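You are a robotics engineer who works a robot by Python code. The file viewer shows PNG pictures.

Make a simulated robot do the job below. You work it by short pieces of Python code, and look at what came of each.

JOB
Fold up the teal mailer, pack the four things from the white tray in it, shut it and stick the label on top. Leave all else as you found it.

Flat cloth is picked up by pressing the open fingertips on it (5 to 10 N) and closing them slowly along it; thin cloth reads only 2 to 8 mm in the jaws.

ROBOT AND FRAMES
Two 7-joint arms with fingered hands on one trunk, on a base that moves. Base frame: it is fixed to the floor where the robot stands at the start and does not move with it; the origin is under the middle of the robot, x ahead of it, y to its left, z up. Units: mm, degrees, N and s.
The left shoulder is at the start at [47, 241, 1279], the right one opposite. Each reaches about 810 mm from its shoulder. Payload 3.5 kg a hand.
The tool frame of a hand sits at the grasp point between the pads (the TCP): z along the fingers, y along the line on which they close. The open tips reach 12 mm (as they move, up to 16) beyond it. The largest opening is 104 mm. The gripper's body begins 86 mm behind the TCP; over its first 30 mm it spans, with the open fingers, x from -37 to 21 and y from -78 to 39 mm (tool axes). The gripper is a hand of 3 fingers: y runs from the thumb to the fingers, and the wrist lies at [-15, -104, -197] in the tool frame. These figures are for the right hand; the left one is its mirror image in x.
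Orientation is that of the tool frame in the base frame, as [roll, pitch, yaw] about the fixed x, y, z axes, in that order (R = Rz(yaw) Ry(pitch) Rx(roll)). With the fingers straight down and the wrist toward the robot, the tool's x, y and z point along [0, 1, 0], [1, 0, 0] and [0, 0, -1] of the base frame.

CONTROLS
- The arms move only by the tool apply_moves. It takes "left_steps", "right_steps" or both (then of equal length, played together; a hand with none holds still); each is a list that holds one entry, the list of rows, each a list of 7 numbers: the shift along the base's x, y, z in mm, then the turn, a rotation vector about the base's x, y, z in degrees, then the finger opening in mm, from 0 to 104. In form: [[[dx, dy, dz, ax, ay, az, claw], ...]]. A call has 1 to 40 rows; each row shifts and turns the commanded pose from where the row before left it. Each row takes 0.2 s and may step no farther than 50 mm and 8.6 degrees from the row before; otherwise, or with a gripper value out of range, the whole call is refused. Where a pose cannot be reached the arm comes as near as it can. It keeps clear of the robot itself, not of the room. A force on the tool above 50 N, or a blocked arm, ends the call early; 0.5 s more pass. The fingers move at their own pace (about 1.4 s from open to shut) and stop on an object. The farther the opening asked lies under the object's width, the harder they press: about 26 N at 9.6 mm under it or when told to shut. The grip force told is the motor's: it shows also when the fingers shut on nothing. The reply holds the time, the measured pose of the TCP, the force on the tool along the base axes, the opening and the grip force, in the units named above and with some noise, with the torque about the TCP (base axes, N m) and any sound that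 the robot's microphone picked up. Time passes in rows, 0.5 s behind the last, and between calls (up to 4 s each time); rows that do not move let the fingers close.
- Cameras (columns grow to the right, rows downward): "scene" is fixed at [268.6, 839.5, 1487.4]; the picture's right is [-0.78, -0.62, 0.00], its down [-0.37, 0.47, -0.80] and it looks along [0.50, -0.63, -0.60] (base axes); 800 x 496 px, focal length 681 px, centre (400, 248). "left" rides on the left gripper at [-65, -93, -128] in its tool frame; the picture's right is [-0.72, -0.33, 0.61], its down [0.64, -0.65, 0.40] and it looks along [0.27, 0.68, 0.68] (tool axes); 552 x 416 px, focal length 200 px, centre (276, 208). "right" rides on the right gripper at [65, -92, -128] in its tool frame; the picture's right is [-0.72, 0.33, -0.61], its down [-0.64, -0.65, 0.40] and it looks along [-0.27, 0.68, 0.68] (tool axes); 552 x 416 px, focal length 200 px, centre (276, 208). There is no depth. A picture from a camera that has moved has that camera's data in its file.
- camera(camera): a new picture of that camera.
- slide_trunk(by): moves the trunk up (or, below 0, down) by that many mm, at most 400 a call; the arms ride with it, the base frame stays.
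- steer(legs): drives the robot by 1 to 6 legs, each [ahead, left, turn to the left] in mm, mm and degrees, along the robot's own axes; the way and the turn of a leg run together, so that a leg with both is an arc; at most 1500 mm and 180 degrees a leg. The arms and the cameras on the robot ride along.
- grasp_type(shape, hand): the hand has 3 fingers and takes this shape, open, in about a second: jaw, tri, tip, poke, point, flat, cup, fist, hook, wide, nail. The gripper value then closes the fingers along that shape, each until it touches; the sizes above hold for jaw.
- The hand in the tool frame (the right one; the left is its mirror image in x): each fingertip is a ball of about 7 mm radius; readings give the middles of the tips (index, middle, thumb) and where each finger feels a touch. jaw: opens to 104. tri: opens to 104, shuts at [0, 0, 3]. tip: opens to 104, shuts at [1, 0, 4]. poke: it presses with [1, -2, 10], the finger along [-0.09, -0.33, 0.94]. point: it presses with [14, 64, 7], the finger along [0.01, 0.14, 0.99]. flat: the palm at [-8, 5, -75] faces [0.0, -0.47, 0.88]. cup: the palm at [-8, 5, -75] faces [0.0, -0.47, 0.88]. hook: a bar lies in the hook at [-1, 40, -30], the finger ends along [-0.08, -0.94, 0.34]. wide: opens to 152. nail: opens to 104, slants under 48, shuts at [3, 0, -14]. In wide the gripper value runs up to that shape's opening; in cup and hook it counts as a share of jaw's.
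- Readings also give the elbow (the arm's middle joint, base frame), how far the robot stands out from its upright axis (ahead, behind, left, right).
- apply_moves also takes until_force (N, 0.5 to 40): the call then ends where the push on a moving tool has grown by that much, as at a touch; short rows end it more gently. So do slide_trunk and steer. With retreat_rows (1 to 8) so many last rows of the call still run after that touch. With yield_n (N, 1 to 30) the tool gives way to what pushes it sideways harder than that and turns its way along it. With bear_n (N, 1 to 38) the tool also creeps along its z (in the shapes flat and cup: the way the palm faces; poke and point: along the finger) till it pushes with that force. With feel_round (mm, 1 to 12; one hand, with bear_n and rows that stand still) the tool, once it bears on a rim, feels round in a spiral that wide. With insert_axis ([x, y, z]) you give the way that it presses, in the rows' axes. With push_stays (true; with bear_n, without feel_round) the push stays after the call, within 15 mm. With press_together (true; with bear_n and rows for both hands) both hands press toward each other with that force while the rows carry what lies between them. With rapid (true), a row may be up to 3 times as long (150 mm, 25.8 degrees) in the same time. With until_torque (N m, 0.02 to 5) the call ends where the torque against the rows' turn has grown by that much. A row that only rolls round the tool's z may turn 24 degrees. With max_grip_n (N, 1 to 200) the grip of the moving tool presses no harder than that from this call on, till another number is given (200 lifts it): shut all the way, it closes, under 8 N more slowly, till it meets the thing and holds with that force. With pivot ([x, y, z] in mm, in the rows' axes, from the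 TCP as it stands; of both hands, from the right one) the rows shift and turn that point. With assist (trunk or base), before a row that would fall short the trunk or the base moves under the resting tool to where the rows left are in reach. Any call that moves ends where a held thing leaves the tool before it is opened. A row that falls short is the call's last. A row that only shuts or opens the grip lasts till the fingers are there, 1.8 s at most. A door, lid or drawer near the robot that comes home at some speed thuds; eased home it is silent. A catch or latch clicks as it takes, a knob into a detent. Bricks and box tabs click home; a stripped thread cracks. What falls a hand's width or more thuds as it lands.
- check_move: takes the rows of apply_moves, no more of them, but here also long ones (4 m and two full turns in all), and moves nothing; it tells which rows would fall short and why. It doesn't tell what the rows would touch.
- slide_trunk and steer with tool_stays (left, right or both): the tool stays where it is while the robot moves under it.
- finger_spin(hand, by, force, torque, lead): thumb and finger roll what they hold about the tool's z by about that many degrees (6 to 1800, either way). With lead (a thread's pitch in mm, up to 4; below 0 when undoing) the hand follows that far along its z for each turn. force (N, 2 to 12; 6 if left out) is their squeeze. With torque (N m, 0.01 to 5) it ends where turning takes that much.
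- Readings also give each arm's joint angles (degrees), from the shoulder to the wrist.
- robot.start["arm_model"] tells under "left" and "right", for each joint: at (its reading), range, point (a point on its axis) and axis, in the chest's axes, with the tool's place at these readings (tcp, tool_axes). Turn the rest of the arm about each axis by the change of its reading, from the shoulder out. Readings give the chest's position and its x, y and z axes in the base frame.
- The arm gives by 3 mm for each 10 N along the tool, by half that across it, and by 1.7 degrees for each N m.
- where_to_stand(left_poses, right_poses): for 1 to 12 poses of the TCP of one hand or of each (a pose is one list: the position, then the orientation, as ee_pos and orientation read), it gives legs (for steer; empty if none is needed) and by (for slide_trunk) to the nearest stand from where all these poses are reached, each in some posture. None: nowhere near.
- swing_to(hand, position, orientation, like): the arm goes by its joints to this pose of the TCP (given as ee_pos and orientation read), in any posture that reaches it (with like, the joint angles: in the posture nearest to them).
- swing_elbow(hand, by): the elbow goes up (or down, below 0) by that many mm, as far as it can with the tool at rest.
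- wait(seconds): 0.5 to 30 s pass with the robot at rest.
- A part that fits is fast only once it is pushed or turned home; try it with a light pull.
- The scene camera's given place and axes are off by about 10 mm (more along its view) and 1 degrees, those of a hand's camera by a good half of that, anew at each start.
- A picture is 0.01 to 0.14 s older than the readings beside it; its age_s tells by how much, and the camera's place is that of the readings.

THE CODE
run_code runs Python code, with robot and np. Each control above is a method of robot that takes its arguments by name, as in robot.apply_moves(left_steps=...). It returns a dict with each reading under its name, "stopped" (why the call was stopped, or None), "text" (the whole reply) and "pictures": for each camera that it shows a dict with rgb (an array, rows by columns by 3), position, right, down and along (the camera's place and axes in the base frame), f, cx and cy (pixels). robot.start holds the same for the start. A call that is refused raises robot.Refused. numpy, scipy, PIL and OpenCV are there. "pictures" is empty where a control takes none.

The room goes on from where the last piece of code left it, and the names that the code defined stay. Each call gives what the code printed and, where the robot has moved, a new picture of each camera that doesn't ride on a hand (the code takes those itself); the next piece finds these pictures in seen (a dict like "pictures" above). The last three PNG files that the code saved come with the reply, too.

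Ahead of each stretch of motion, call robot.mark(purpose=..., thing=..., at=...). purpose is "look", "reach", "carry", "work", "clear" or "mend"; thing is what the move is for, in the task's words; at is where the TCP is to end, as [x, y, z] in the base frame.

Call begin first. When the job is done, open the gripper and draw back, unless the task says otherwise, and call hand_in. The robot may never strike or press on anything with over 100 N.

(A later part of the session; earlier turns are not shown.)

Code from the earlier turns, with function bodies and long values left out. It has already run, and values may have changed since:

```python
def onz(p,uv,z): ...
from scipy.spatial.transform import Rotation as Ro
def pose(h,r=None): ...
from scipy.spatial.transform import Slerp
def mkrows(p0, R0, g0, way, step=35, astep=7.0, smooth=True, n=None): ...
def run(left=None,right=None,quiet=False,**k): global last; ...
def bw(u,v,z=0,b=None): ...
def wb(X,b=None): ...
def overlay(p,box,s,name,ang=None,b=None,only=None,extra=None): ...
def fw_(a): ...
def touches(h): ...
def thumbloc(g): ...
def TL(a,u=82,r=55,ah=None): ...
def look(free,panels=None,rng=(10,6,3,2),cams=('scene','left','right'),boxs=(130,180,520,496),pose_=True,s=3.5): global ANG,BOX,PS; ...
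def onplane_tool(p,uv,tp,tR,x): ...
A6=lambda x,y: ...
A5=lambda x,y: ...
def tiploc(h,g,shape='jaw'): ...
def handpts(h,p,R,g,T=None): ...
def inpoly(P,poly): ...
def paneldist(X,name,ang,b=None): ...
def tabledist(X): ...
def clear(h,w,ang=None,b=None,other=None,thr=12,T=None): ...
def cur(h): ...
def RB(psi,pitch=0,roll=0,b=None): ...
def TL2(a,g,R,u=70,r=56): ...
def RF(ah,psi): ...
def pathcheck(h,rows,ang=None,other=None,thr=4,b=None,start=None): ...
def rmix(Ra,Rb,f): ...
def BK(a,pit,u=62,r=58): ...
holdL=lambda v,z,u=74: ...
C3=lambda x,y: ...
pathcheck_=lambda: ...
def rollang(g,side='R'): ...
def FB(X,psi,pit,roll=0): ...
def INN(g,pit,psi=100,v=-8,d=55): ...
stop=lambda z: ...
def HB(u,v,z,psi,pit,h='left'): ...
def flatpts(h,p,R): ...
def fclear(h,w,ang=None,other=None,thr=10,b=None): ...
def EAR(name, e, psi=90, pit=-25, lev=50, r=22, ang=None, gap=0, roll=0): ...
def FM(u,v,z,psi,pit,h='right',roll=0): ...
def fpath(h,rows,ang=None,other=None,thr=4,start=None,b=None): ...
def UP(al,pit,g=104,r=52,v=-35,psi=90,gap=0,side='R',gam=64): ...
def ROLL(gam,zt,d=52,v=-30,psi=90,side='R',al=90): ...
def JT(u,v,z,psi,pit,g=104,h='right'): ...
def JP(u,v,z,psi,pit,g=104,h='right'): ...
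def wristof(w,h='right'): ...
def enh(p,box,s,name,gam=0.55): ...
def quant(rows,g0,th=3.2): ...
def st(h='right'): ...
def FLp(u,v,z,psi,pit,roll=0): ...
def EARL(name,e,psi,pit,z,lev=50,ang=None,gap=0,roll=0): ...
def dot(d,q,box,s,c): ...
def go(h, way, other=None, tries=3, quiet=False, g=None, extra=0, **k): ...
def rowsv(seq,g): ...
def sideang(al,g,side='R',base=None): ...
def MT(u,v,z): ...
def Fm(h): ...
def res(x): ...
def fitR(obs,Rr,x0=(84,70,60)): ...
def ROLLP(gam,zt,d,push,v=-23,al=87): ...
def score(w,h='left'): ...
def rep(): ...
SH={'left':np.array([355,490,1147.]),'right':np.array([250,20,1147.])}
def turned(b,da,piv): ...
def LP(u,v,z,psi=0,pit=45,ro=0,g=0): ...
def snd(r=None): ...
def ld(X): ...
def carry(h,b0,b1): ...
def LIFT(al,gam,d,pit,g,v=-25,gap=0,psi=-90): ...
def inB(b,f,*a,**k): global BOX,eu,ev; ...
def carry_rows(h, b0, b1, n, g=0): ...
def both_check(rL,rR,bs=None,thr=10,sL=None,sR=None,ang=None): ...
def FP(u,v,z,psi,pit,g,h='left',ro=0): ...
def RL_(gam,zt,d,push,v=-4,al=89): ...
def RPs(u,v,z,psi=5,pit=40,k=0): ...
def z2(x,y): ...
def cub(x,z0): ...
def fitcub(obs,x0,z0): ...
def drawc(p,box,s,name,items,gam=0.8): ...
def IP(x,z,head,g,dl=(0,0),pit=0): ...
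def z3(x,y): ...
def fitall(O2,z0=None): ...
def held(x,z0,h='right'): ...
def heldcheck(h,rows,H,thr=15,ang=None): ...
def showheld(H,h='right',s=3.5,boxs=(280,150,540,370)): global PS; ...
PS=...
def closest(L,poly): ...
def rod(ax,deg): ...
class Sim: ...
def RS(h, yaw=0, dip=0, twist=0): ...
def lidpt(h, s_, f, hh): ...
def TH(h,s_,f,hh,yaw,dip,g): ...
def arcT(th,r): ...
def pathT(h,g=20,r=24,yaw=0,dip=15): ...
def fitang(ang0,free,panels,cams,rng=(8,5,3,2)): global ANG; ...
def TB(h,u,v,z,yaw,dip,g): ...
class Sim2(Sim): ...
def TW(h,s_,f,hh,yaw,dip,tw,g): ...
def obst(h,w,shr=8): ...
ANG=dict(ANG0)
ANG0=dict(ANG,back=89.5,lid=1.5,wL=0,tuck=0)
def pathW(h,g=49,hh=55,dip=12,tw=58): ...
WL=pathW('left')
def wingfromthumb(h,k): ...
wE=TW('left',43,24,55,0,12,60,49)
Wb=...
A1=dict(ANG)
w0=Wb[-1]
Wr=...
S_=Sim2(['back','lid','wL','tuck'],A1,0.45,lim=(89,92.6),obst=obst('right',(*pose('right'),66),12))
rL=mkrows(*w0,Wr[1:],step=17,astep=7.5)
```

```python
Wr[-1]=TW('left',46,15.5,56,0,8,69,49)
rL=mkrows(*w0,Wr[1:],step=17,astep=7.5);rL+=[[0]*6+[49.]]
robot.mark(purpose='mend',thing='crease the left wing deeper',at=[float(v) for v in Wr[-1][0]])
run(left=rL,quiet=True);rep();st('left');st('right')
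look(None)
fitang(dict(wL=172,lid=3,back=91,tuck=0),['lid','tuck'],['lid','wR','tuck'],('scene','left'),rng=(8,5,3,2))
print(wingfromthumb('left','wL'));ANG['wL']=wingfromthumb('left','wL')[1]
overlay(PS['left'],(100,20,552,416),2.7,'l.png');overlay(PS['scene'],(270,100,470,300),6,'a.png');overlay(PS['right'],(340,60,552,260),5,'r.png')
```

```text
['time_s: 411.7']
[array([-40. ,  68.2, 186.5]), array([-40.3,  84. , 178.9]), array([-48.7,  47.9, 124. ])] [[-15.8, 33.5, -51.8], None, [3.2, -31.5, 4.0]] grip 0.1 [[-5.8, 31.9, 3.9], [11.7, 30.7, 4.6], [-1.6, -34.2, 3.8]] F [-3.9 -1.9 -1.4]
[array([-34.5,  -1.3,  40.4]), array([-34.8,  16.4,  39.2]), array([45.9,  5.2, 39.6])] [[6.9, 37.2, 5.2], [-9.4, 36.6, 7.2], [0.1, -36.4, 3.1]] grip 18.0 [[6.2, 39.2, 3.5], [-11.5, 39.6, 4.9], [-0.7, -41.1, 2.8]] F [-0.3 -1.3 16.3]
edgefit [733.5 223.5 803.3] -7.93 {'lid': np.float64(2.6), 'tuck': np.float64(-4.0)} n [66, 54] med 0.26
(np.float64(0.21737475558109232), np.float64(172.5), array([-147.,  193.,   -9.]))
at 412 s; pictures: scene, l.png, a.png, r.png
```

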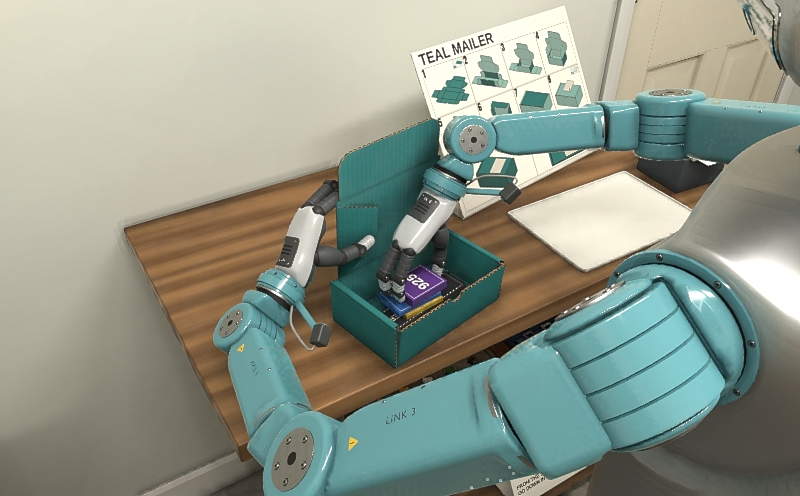

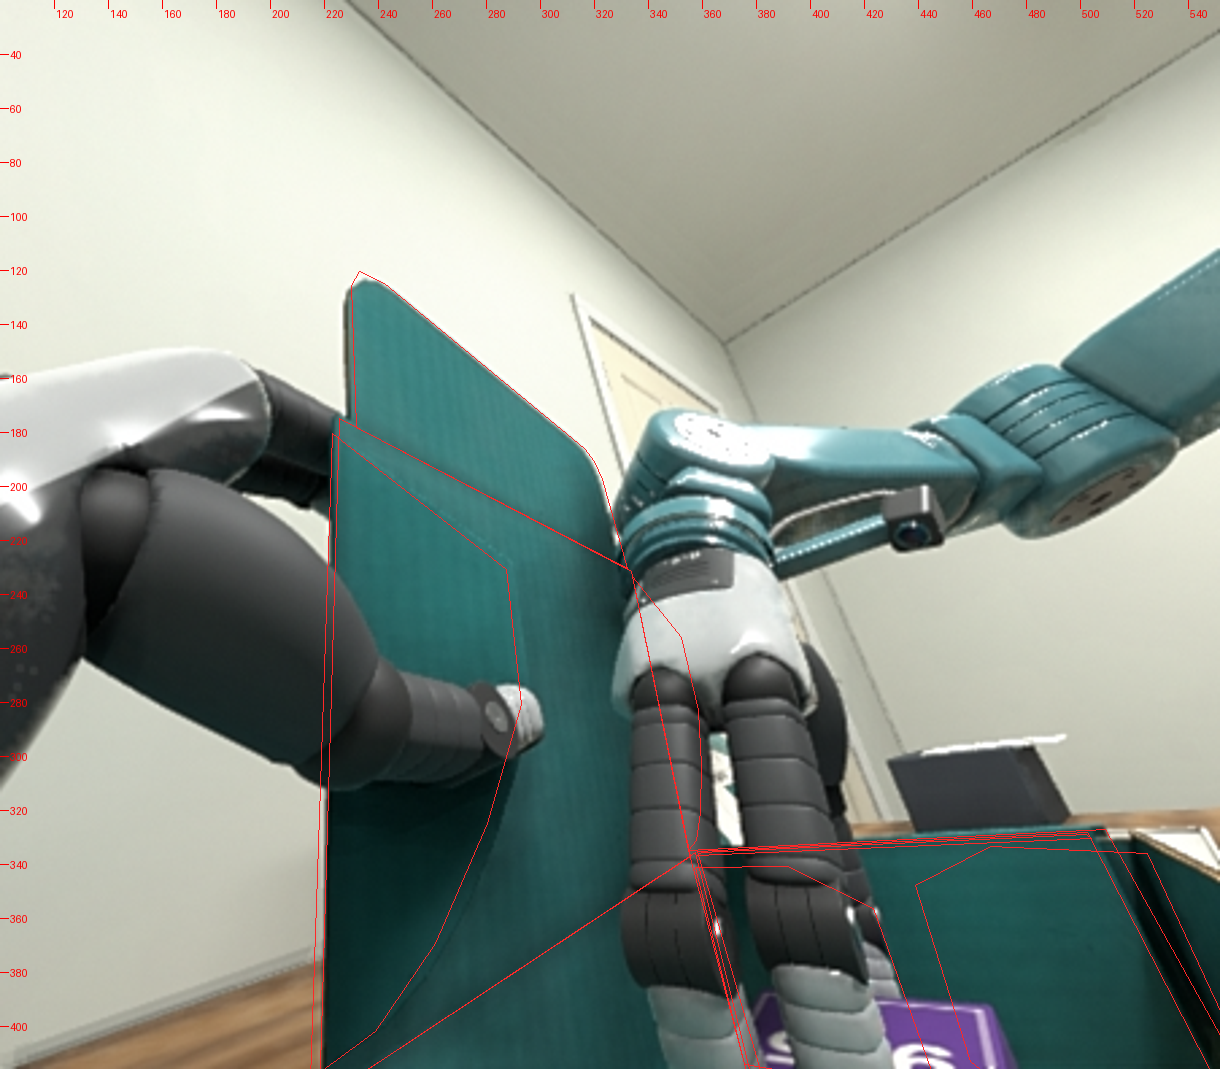

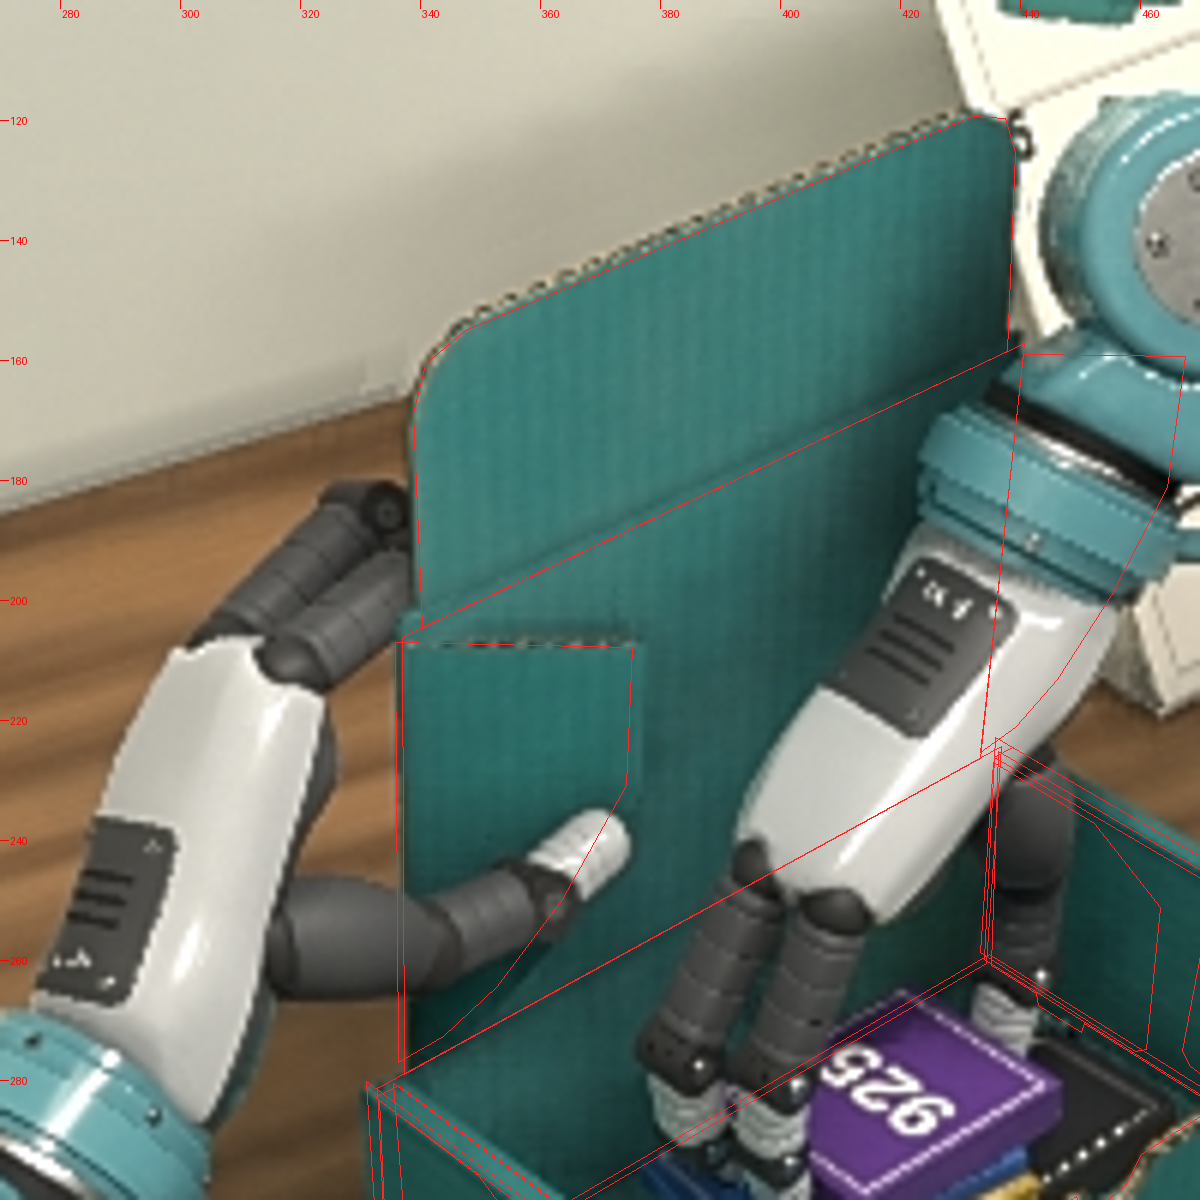

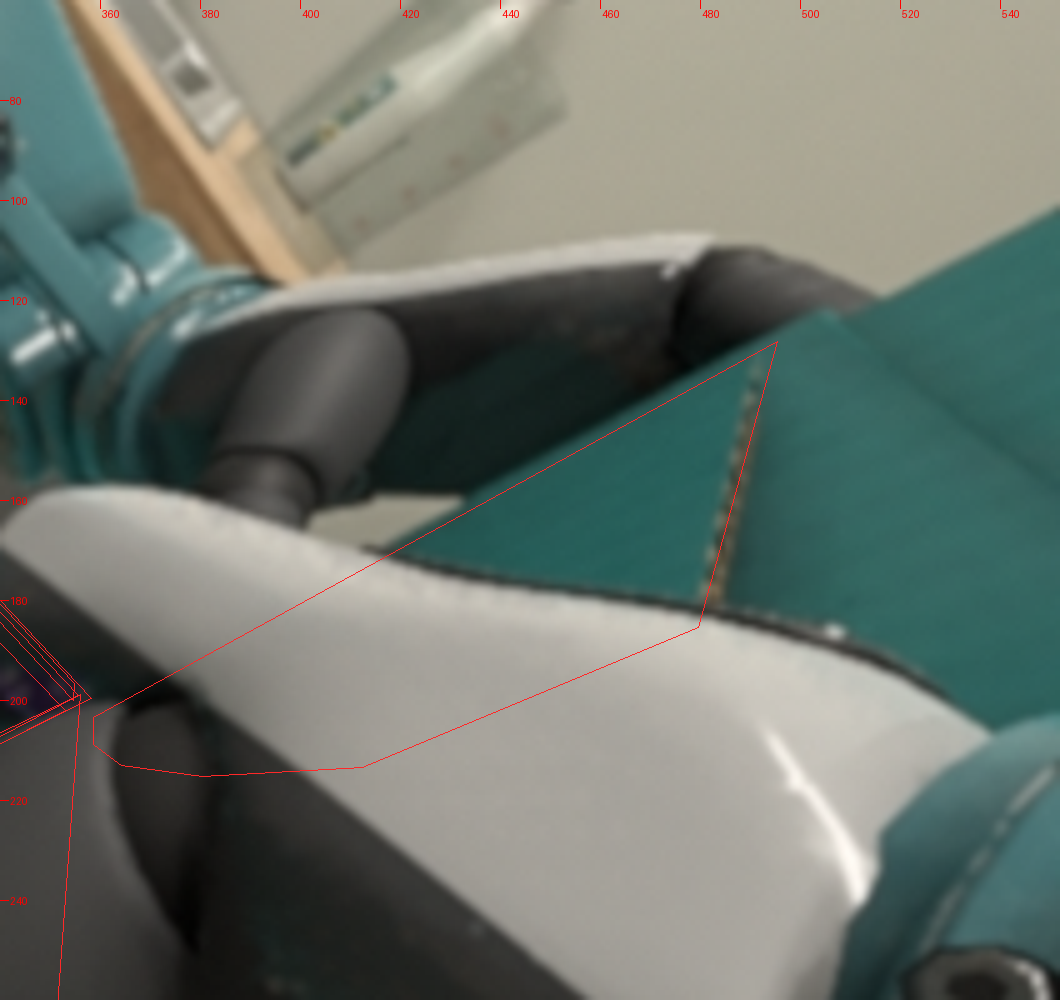

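```python
Wb=[TW('left',42,25,55,0,10,58,49),TW('left',30,35,55,0,12,38,49),TW('left',10,47,56,0,14,12,49),TW('left',-14,54,58,4,22,0,49),TW('left',-30,76,66,12,34,0,49)]
rL=mkrows(*Wr[-1],Wb,step=22,astep=8.2);print(len(rL),max(np.linalg.norm(r[3:6]) for r in rL))
t=robot.check_move(left_steps=[rL])['text'];print(t)
robot.mark(purpose='clear',thing='left wing of the lid',at=[float(v) for v in Wb[-1][0]])
run(left=rL,quiet=True);rep();st('left');st('right')
look(None)
fitang(dict(wL=91,lid=0,back=91,tuck=0),['lid','wL'],['lid','wL','wR','tuck'],('scene','left','right'),rng=(8,5,3,2))
overlay(PS['left'],(150,20,552,416),3,'l.png');overlay(PS['scene'],(270,100,470,330),5.5,'a.png');enh(PS['scene'],(400,0,620,240),5,'r.png',1.3)
```

```text
11 7.971446200389836
every row is in reach
left fingertips at the last pose, as now bent (base frame): [[806.0, 349.0, 944.0], [804.0, 359.0, 930.0], [740.0, 347.0, 941.0]]
['time_s: 414.4']
[array([-137.3,   54.3,  141.1]), array([-145.9,   51.2,  126.2]), array([-127.1,   -8.5,  136.1])] None grip 0.1 [[-5.8, 31.9, 3.9], [11.7, 30.7, 4.6], [0.3, -31.7, 3.6]] F [ 0.4  0.1 -0.1]
[array([-34.5,  -1.2,  40.4]), array([-34.8,  16.5,  39.1]), array([45.8,  5.3, 39.4])] [[7.6, 35.8, 4.8], [-10.5, 36.1, 7.0], [0.0, -35.9, 3.0]] grip 17.4 [[6.2, 39.2, 3.5], [-11.5, 39.6, 4.9], [-0.7, -41.1, 2.8]] F [ 0.2 -0.9 18.1]
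edgefit [733.5 223.5 803.3] -7.93 {'lid': np.float64(-0.9), 'wL': np.float64(92.7)} n [97, 105, 27] med 0.75
at 414 s; pictures: scene, l.png, a.png, r.png
```

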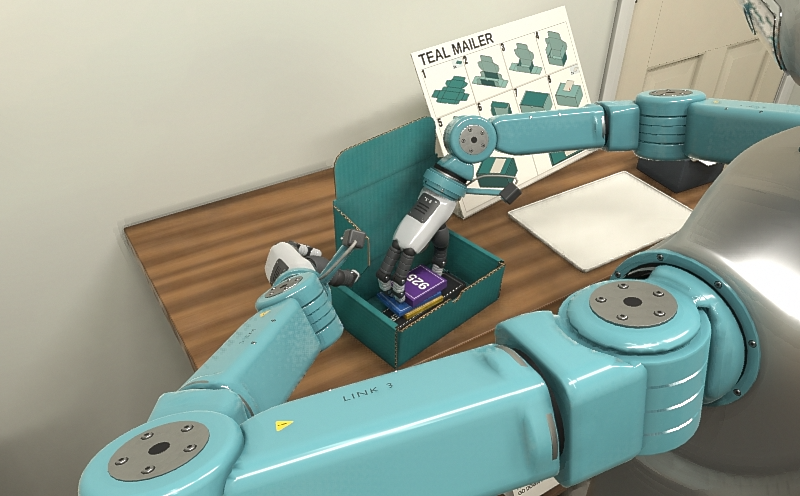

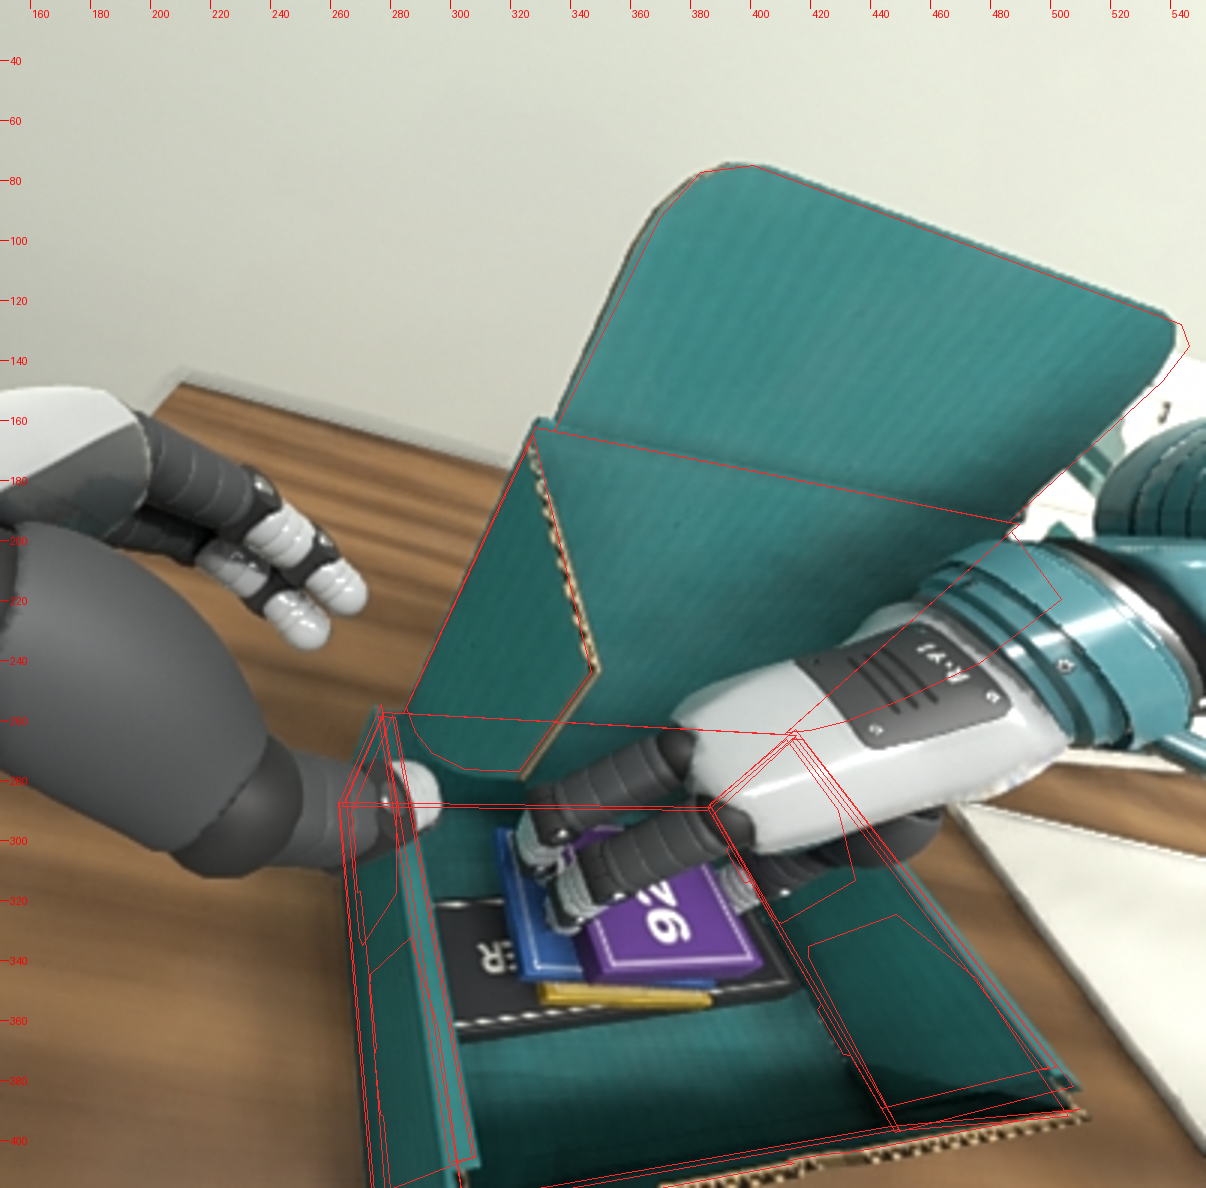

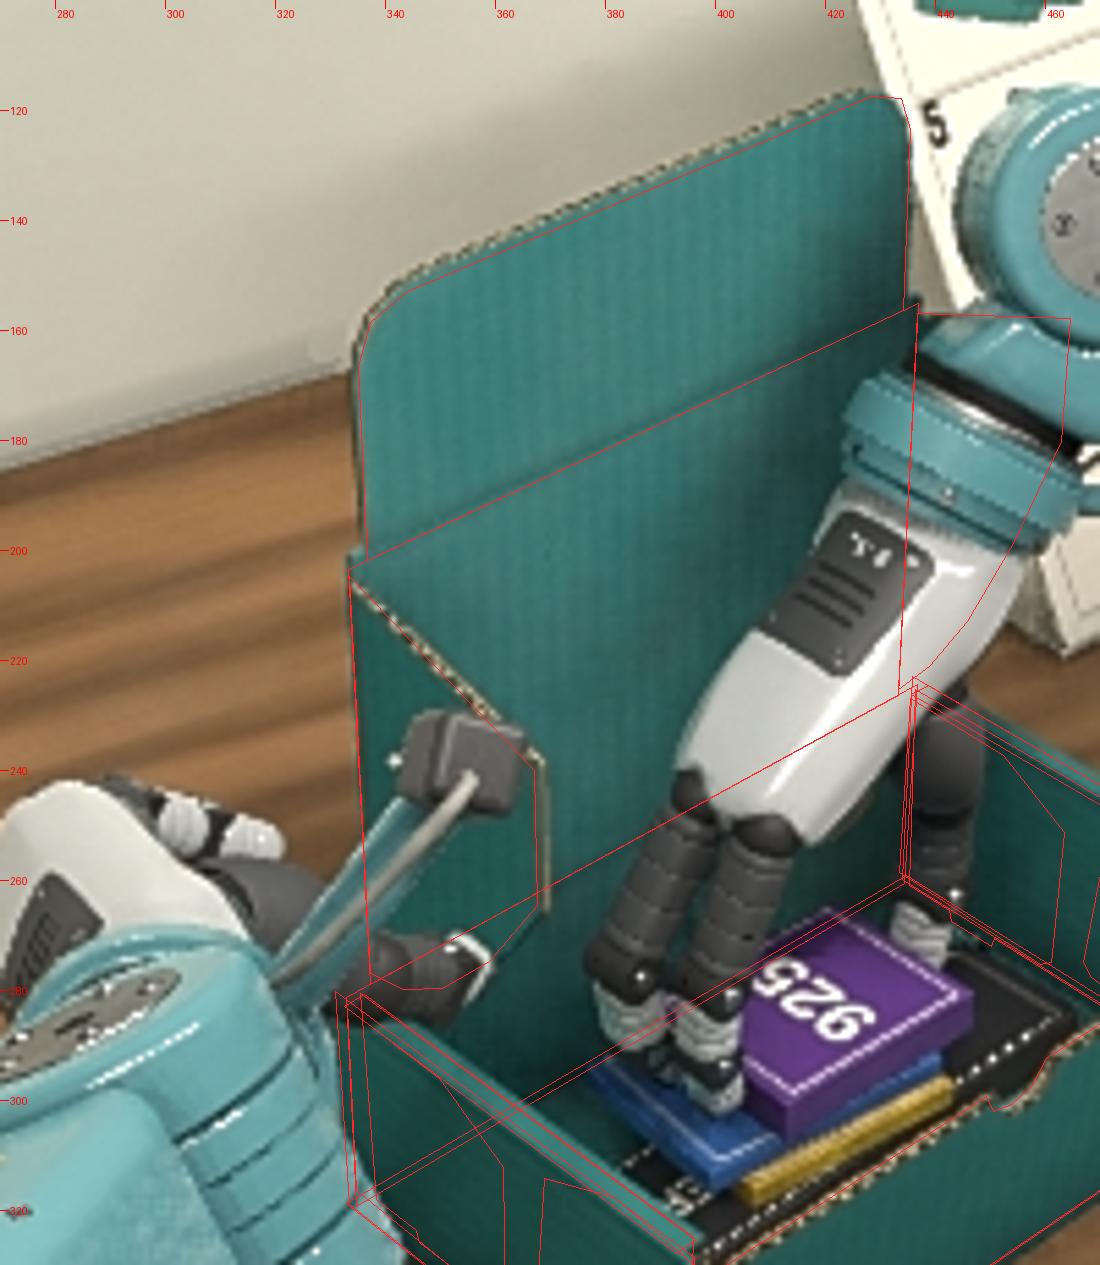

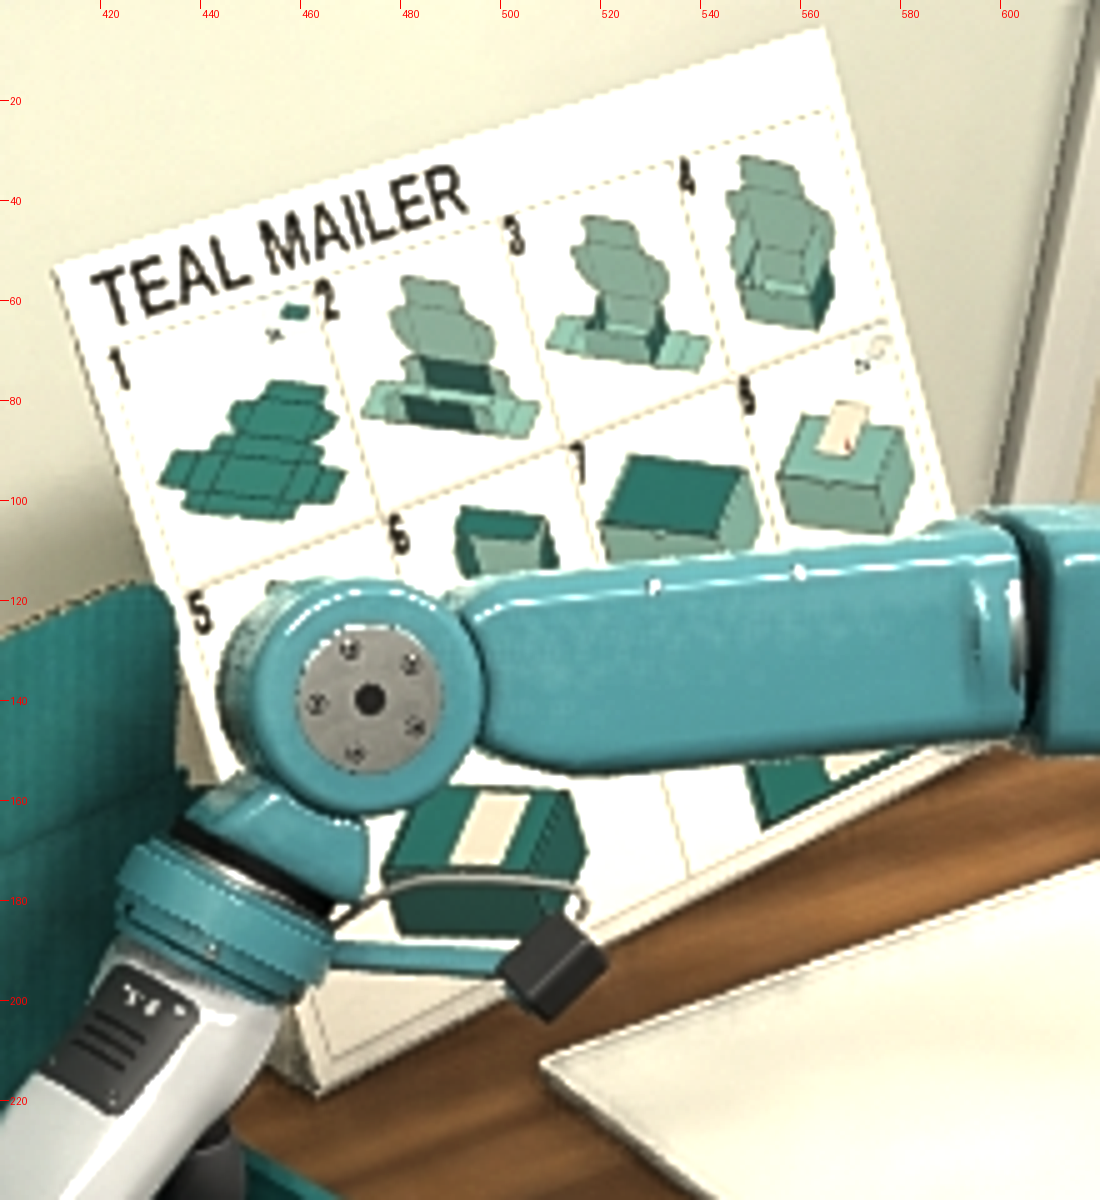

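```python
ps=PS['scene']
C0=onz(ps,(463.5,218.5),801);C1=np.array([749,-448,801.]);ce=(C1-C0)/np.linalg.norm(C1-C0)
q=np.array([410.3,54.0]);dd=ps['along']+ps['right']*(q[0]-ps['cx'])/ps['f']+ps['down']*(q[1]-ps['cy'])/ps['f']
tt=((C0-ps['position'])@ce)/(dd@ce);C2=ps['position']+tt*dd
cu=(C2-C0)/np.linalg.norm(C2-C0);print(C0,C2,wb(C0),wb(C2),wb(C1),np.degrees(np.arccos(cu[2])))
def carddist(X):
    d=X-C0;a=np.clip(d@ce,0,np.linalg.norm(C1-C0));b=np.clip(d@cu,0,np.linalg.norm(C2-C0));return np.linalg.norm(d-a[:,None]*ce-b[:,None]*cu,axis=1)
def cardcheck(h,rows,start=None,thr=25):
    p,R=start or pose(h);m=[]
    for i,r in enumerate(rows):
        p=p+np.array(r[:3]);R=Ro.from_rotvec(r[3:6],degrees=True).as_matrix()@R
        X,Rd,N=handpts(h,p,R,r[6]);d=carddist(X)-Rd
        if d.min()<thr: m.append((i+1,N[d.argmin()],round(d.min())))
    print('card',m)
ANG0=dict(ANG,back=90.5,lid=0,wL=0,tuck=0)
def pathW(h,g=49,hh=55,dip=12):
    P=[(-50,-15,0,dip),(-53,8,0,dip),(-51,26,0,dip),(-43,42,0,dip),(-28,51,0,dip),(-10,52,0,dip),(8,47,4,dip),(22,41,22,dip),(33,33,42,dip),(43,24,59,10),(46,15.5,69,8)]
    return [TW(h,a,b,hh,0,d,t,g) for a,b,t,d in P]
WR=pathW('right')
wLa=(bw(-3,8,55),RB(0,-7),0)
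print(clear('left',wLa,thr=20))
for mu in (0.25,0.5):
    S_=Sim2(['back','lid','wR','tuck'],dict(ANG,wR=0),mu,lim=(90,92.6),obst=obst('left',wLa,0));S_.run('right',WR,ds=2);print(S_.Fmax,S_.Mmax)
for w in WR[:3]:
    X,Rd,N=handpts('right',*w);d=carddist(X)-Rd;print(N[d.argmin()],d.min(),np.linalg.norm(wristof(w)-SH['right']))
```

```text
[818.39802721 -24.69919317 801.        ] [ 965.52282464  -48.8195599  1062.59266421] [234.12763962 118.38517911  -2.3       ] [237.71653223 267.43086995 259.29266421] [662.95515403 108.05937976  -2.3       ] 29.68001143527545
lid/index:19+indexP:5+middle:18+middleP:1+palm:6
   1 [90.  3. 17.  0.] rest [73. -1.  0.  0.] F [-0.  -0.3  0.1] ['lid/o_middleP@(-17,199) N0.5 r0.1', 'wR/thumb@(150,195) N0.8 r0.2'] 
   2 [90.  3. 35.  0.] rest [73. -1.  0.  0.] F [-0.5 -0.4  0.2] ['lid/o_middleP@(-17,199) N1.0 r0.2', 'wR/thumb@(154,196) N1.4 r0.2'] 
   3 [90.  3. 52.  0.] rest [73. -1.  9.  0.] F [-1.1 -0.4  0.2] ['lid/o_middleP@(-17,199) N1.0 r0.2', 'wR/thumb@(157,197) N1.7 r0.2'] 
   4 [90.  3. 69.  0.] rest [73. -1. 22.  0.] F [-1.9 -0.4  0.2] ['wR/thumb@(155,197) N1.9 r0.2'] 
   5 [90.  1. 88.  0.] rest [73. -1. 37.  0.] F [-2.2  0.3 -0.4] ['wR/thumb@(151,195) N2.2 r0.3'] 
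   6 [ 90.  -3. 107.   0.] rest [73. -1. 52.  0.] F [-2.4  0.7 -0.7] ['wR/thumb@(150,192) N2.5 r0.2'] 
   7 [ 90.  -2. 124.   0.] rest [73. -1. 65.  0.] F [-2.2  0.6  0.7] ['lid/index@(68,223) N1.4 r0.2', 'wR/thumb@(148,193) N2.8 r0.3'] 
   8 [ 90.   1. 142.   0.] rest [73. -1. 79.  0.] F [-1.9  1.   1. ] ['lid/index@(54,239) N1.8 r0.2', 'wR/thumb@(145,195) N3.1 r0.3'] 
   9 [ 90.   4. 161.   0.] rest [73. -1. 93.  0.] F [-2.4  2.4  1.7] ['lid/index@(44,250) N3.3 r0.2', 'lid/o_middleP@(-17,199) N3.0 r0.2', 'wR/thumb@(146,196) N3.3 r0.2'] 
   10 [ 89.   5. 172.   0.] rest [ 73.  -1. 101.   0.] F [-0.2  3.8  2. ] ['lid/index@(42,254) N4.5 r0.2', 'lid/o_middleP@(-17,199) N4.9 r0.2', 'wR/thumb@(145,196) N3.5 r0.2'] 
3.8259697523405958 207.49633821043935
   1 [90.  3. 17.  0.] rest [73. -1.  0.  0.] F [ 0.1 -0.3  0.1] ['lid/o_middleP@(-17,199) N0.5 r0.1', 'wR/thumb@(150,195) N0.8 r0.5'] 
   2 [90.  3. 34.  0.] rest [73. -1.  0.  0.] F [-0.2 -0.4  0.3] ['lid/o_middleP@(-17,199) N1.2 r0.2', 'wR/thumb@(154,196) N1.4 r0.5'] 
   3 [90.  3. 51.  0.] rest [73. -1.  9.  0.] F [-0.8 -0.4  0.3] ['lid/o_middleP@(-17,199) N1.3 r0.2', 'wR/thumb@(156,197) N1.7 r0.5'] 
   4 [90.  2. 69.  0.] rest [73. -1. 22.  0.] F [-2.  -0.1 -0.2] ['wR/thumb@(155,197) N1.9 r0.4'] 
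   5 [90.  0. 88.  0.] rest [73. -1. 37.  0.] F [-2.2  0.7 -0.8] ['wR/thumb@(152,195) N2.2 r0.5'] 
   6 [ 90.  -2. 107.   0.] rest [73. -1. 52.  0.] F [-2.2  1.2 -1.2] ['wR/thumb@(150,192) N2.5 r0.5'] 
   7 [ 90.  -2. 124.   0.] rest [73. -1. 65.  0.] F [-2.3  0.6  1.4] ['lid/index@(68,223) N1.9 r0.5', 'wR/thumb@(148,193) N2.8 r0.5'] 
   8 [ 90.   1. 142.   0.] rest [73. -1. 79.  0.] F [-1.9  0.9  2. ] ['lid/index@(54,239) N2.1 r0.5', 'wR/thumb@(145,195) N3.1 r0.5'] 
   9 [ 90.   4. 161.   0.] rest [73. -1. 93.  0.] F [-3.5  2.2  2.9] ['lid/index@(44,250) N3.3 r0.5', 'lid/o_middleP@(-17,199) N3.0 r0.2', 'wR/thumb@(146,196) N3.3 r0.5'] 
   10 [ 89.   5. 172.   0.] rest [ 73.  -1. 101.   0.] F [0.1 3.8 3.3] ['lid/index@(42,254) N4.5 r0.5', 'lid/o_middleP@(-17,199) N4.9 r0.2', 'wR/thumb@(145,196) N3.5 r0.4'] 
4.116131079306053 253.2137052023222
middleP 31.886517351716954 501.27341010263814
middleP 50.989274664996174 480.95161530830046
middleP 66.6198292820017 464.48266652163863
at 414 s; pictures: none, as the robot has not moved
```

```python
def pathW(h,g=49,hh=57,dip=12):
    P=[(-49,-15,0,dip),(-50,8,0,dip),(-47,25,0,dip),(-39,39,0,dip),(-26,47,0,dip),(-10,49,0,dip),(8,46,4,dip),(22,40,22,dip),(33,32,42,dip),(43,22,59,10),(46,13,68,8)]
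    return [TW(h,a,b,hh,0,d,t,g) for a,b,t,d in P]
WR=pathW('right')
pr_,Rr=pose('right');pl,Rl=pose('left')
Rm=Slerp([0,1],Ro.from_matrix([Rr,WR[0][1]]));rm=lambda f:Rm(f).as_matrix()
wayR=[(bw(6,-2,85),Rr,80),(bw(35,-10,120),rm(0.05),74),(bw(135,-12,138),rm(0.35),62),(bw(205,30,136),rm(0.72),52),(bw(192,95,131),rm(0.97),49),WR[0]]
rR=[[0,0,9.5,0,0,0,48.],[0]*6+[82.],[0]*6+[82.]]+quant(mkrows(pr_,Rr,82,wayR,n=22),82)
for r in rR[3:]:
    if r[6]<52.5: r[6]=49.
Lm=Slerp([0,1],Ro.from_matrix([Rl,wLa[1]]));lm=lambda f:Lm(f).as_matrix()
wayL=[(bw(-145,-25,142),lm(0.35),36),(bw(-125,-62,145),lm(0.72),20),(bw(-60,-62,135),lm(0.97),6),(bw(-10,-25,108),wLa[1],0),(bw(-3,6,78),wLa[1],0),(bw(-3,8,61),wLa[1],0)]
rL=[[0]*6+[49.]]*3+quant(mkrows(pl,Rl,49,wayL,n=22),49)
for r in rL[3:]:
    if r[6]<3.3: r[6]=0.
print([round(r[6]) for r in rR],[round(r[6]) for r in rL])
print([round(max(np.linalg.norm(r[k]) for r in rr),1) for rr in(rR,rL) for k in(slice(0,3),slice(3,6))])
st0=(pr_-[0,0,9.5],Rr)
pathcheck('right',rR,thr=9,start=st0);cardcheck('right',rR,st0,thr=30)
both_check(rL,rR,thr=10,sR=st0)
print(robot.check_move(right_steps=[rR+mkrows(*WR[0],WR[1:],n=14)])['text'],robot.check_move(left_steps=[rL])['text'])
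```

```text
[48, 82, 82, 82, 78, 74, 74, 70, 70, 66, 66, 62, 62, 62, 57, 57, 57, 53, 53, 53, 53, 53, 49, 49, 49] [49, 49, 49, 49, 44, 44, 39, 39, 35, 35, 29, 29, 23, 23, 17, 14, 10, 7, 7, 0, 0, 0, 0, 0, 0]
[np.float64(35.4), np.float64(5.9), np.float64(20.6), np.float64(3.8)]
  row 1 lid/wrist:9 tuck/wrist:6
  row 2 lid/wrist:9 tuck/wrist:6
  row 3 lid/wrist:9 tuck/wrist:6
  row 25 wR/thumb:3
card []
row 24 L lid/indexP:7+middleP:4+palm:9
row 25 L lid/indexP:5+middleP:1+palm:6
every row is in reach
right fingertips at the last pose, as now bent (base frame): [[799.0, 170.0, 996.0], [814.0, 167.0, 990.0], [772.0, 161.0, 921.0]] every row is in reach
left fingertips at the last pose, as now bent (base frame): [[771.0, 213.0, 856.0], [772.0, 230.0, 856.0], [709.0, 228.0, 865.0]]
at 414 s; pictures: scene
```

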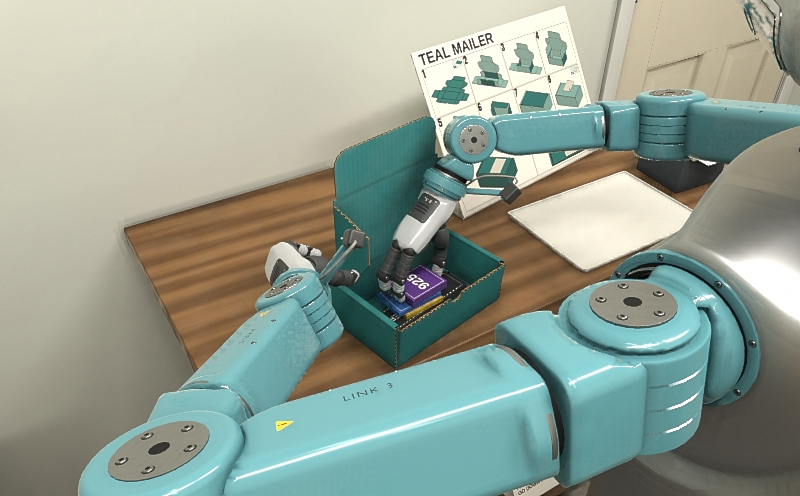

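```python
robot.mark(purpose='reach',thing='right wing of the lid; left hand to hold the mailer down',at=[float(v) for v in WR[0][0]])
run(left=rL,right=rR,quiet=True,max_grip_n=11);rep();st('left');st('right');print(wb(pose('left')[0]),wb(pose('right')[0]),wb(WR[0][0]))
look(None)
overlay(PS['left'],(100,20,552,416),2.7,'l.png');overlay(PS['scene'],(270,100,560,380),4.2,'a.png');overlay(PS['right'],(0,20,452,416),2.7,'r.png')
```

```text
['time_s: 421.3']
[array([ 5.3, 10.6, 57.3]), array([-11.7,   9. ,  59.1]), array([-3. ,  3.1, 60.5])] None grip 10.7 [[-7.2, 3.5, 4.2], [9.8, 1.7, 2.6], [1.0, -4.3, 2.0]] F [ 0.8 -0.2 -0.5]
[array([146.5, 142.6, 132.9]), array([150.1, 141.8, 116.3]), array([150.7,  77.5, 127.1])] None grip 0.1 [[6.2, 32.3, 4.8], [-10.8, 31.5, 4.6], [-0.3, -32.9, 2.9]] F [ 0.8 -0.5  0.6]
[-1.95057849  7.65312064 61.9       ] [152.95240465 110.41004651 127.9       ] [148.745369   110.61502683 129.38481909]
at 421 s; pictures: scene, l.png, a.png, r.png
```

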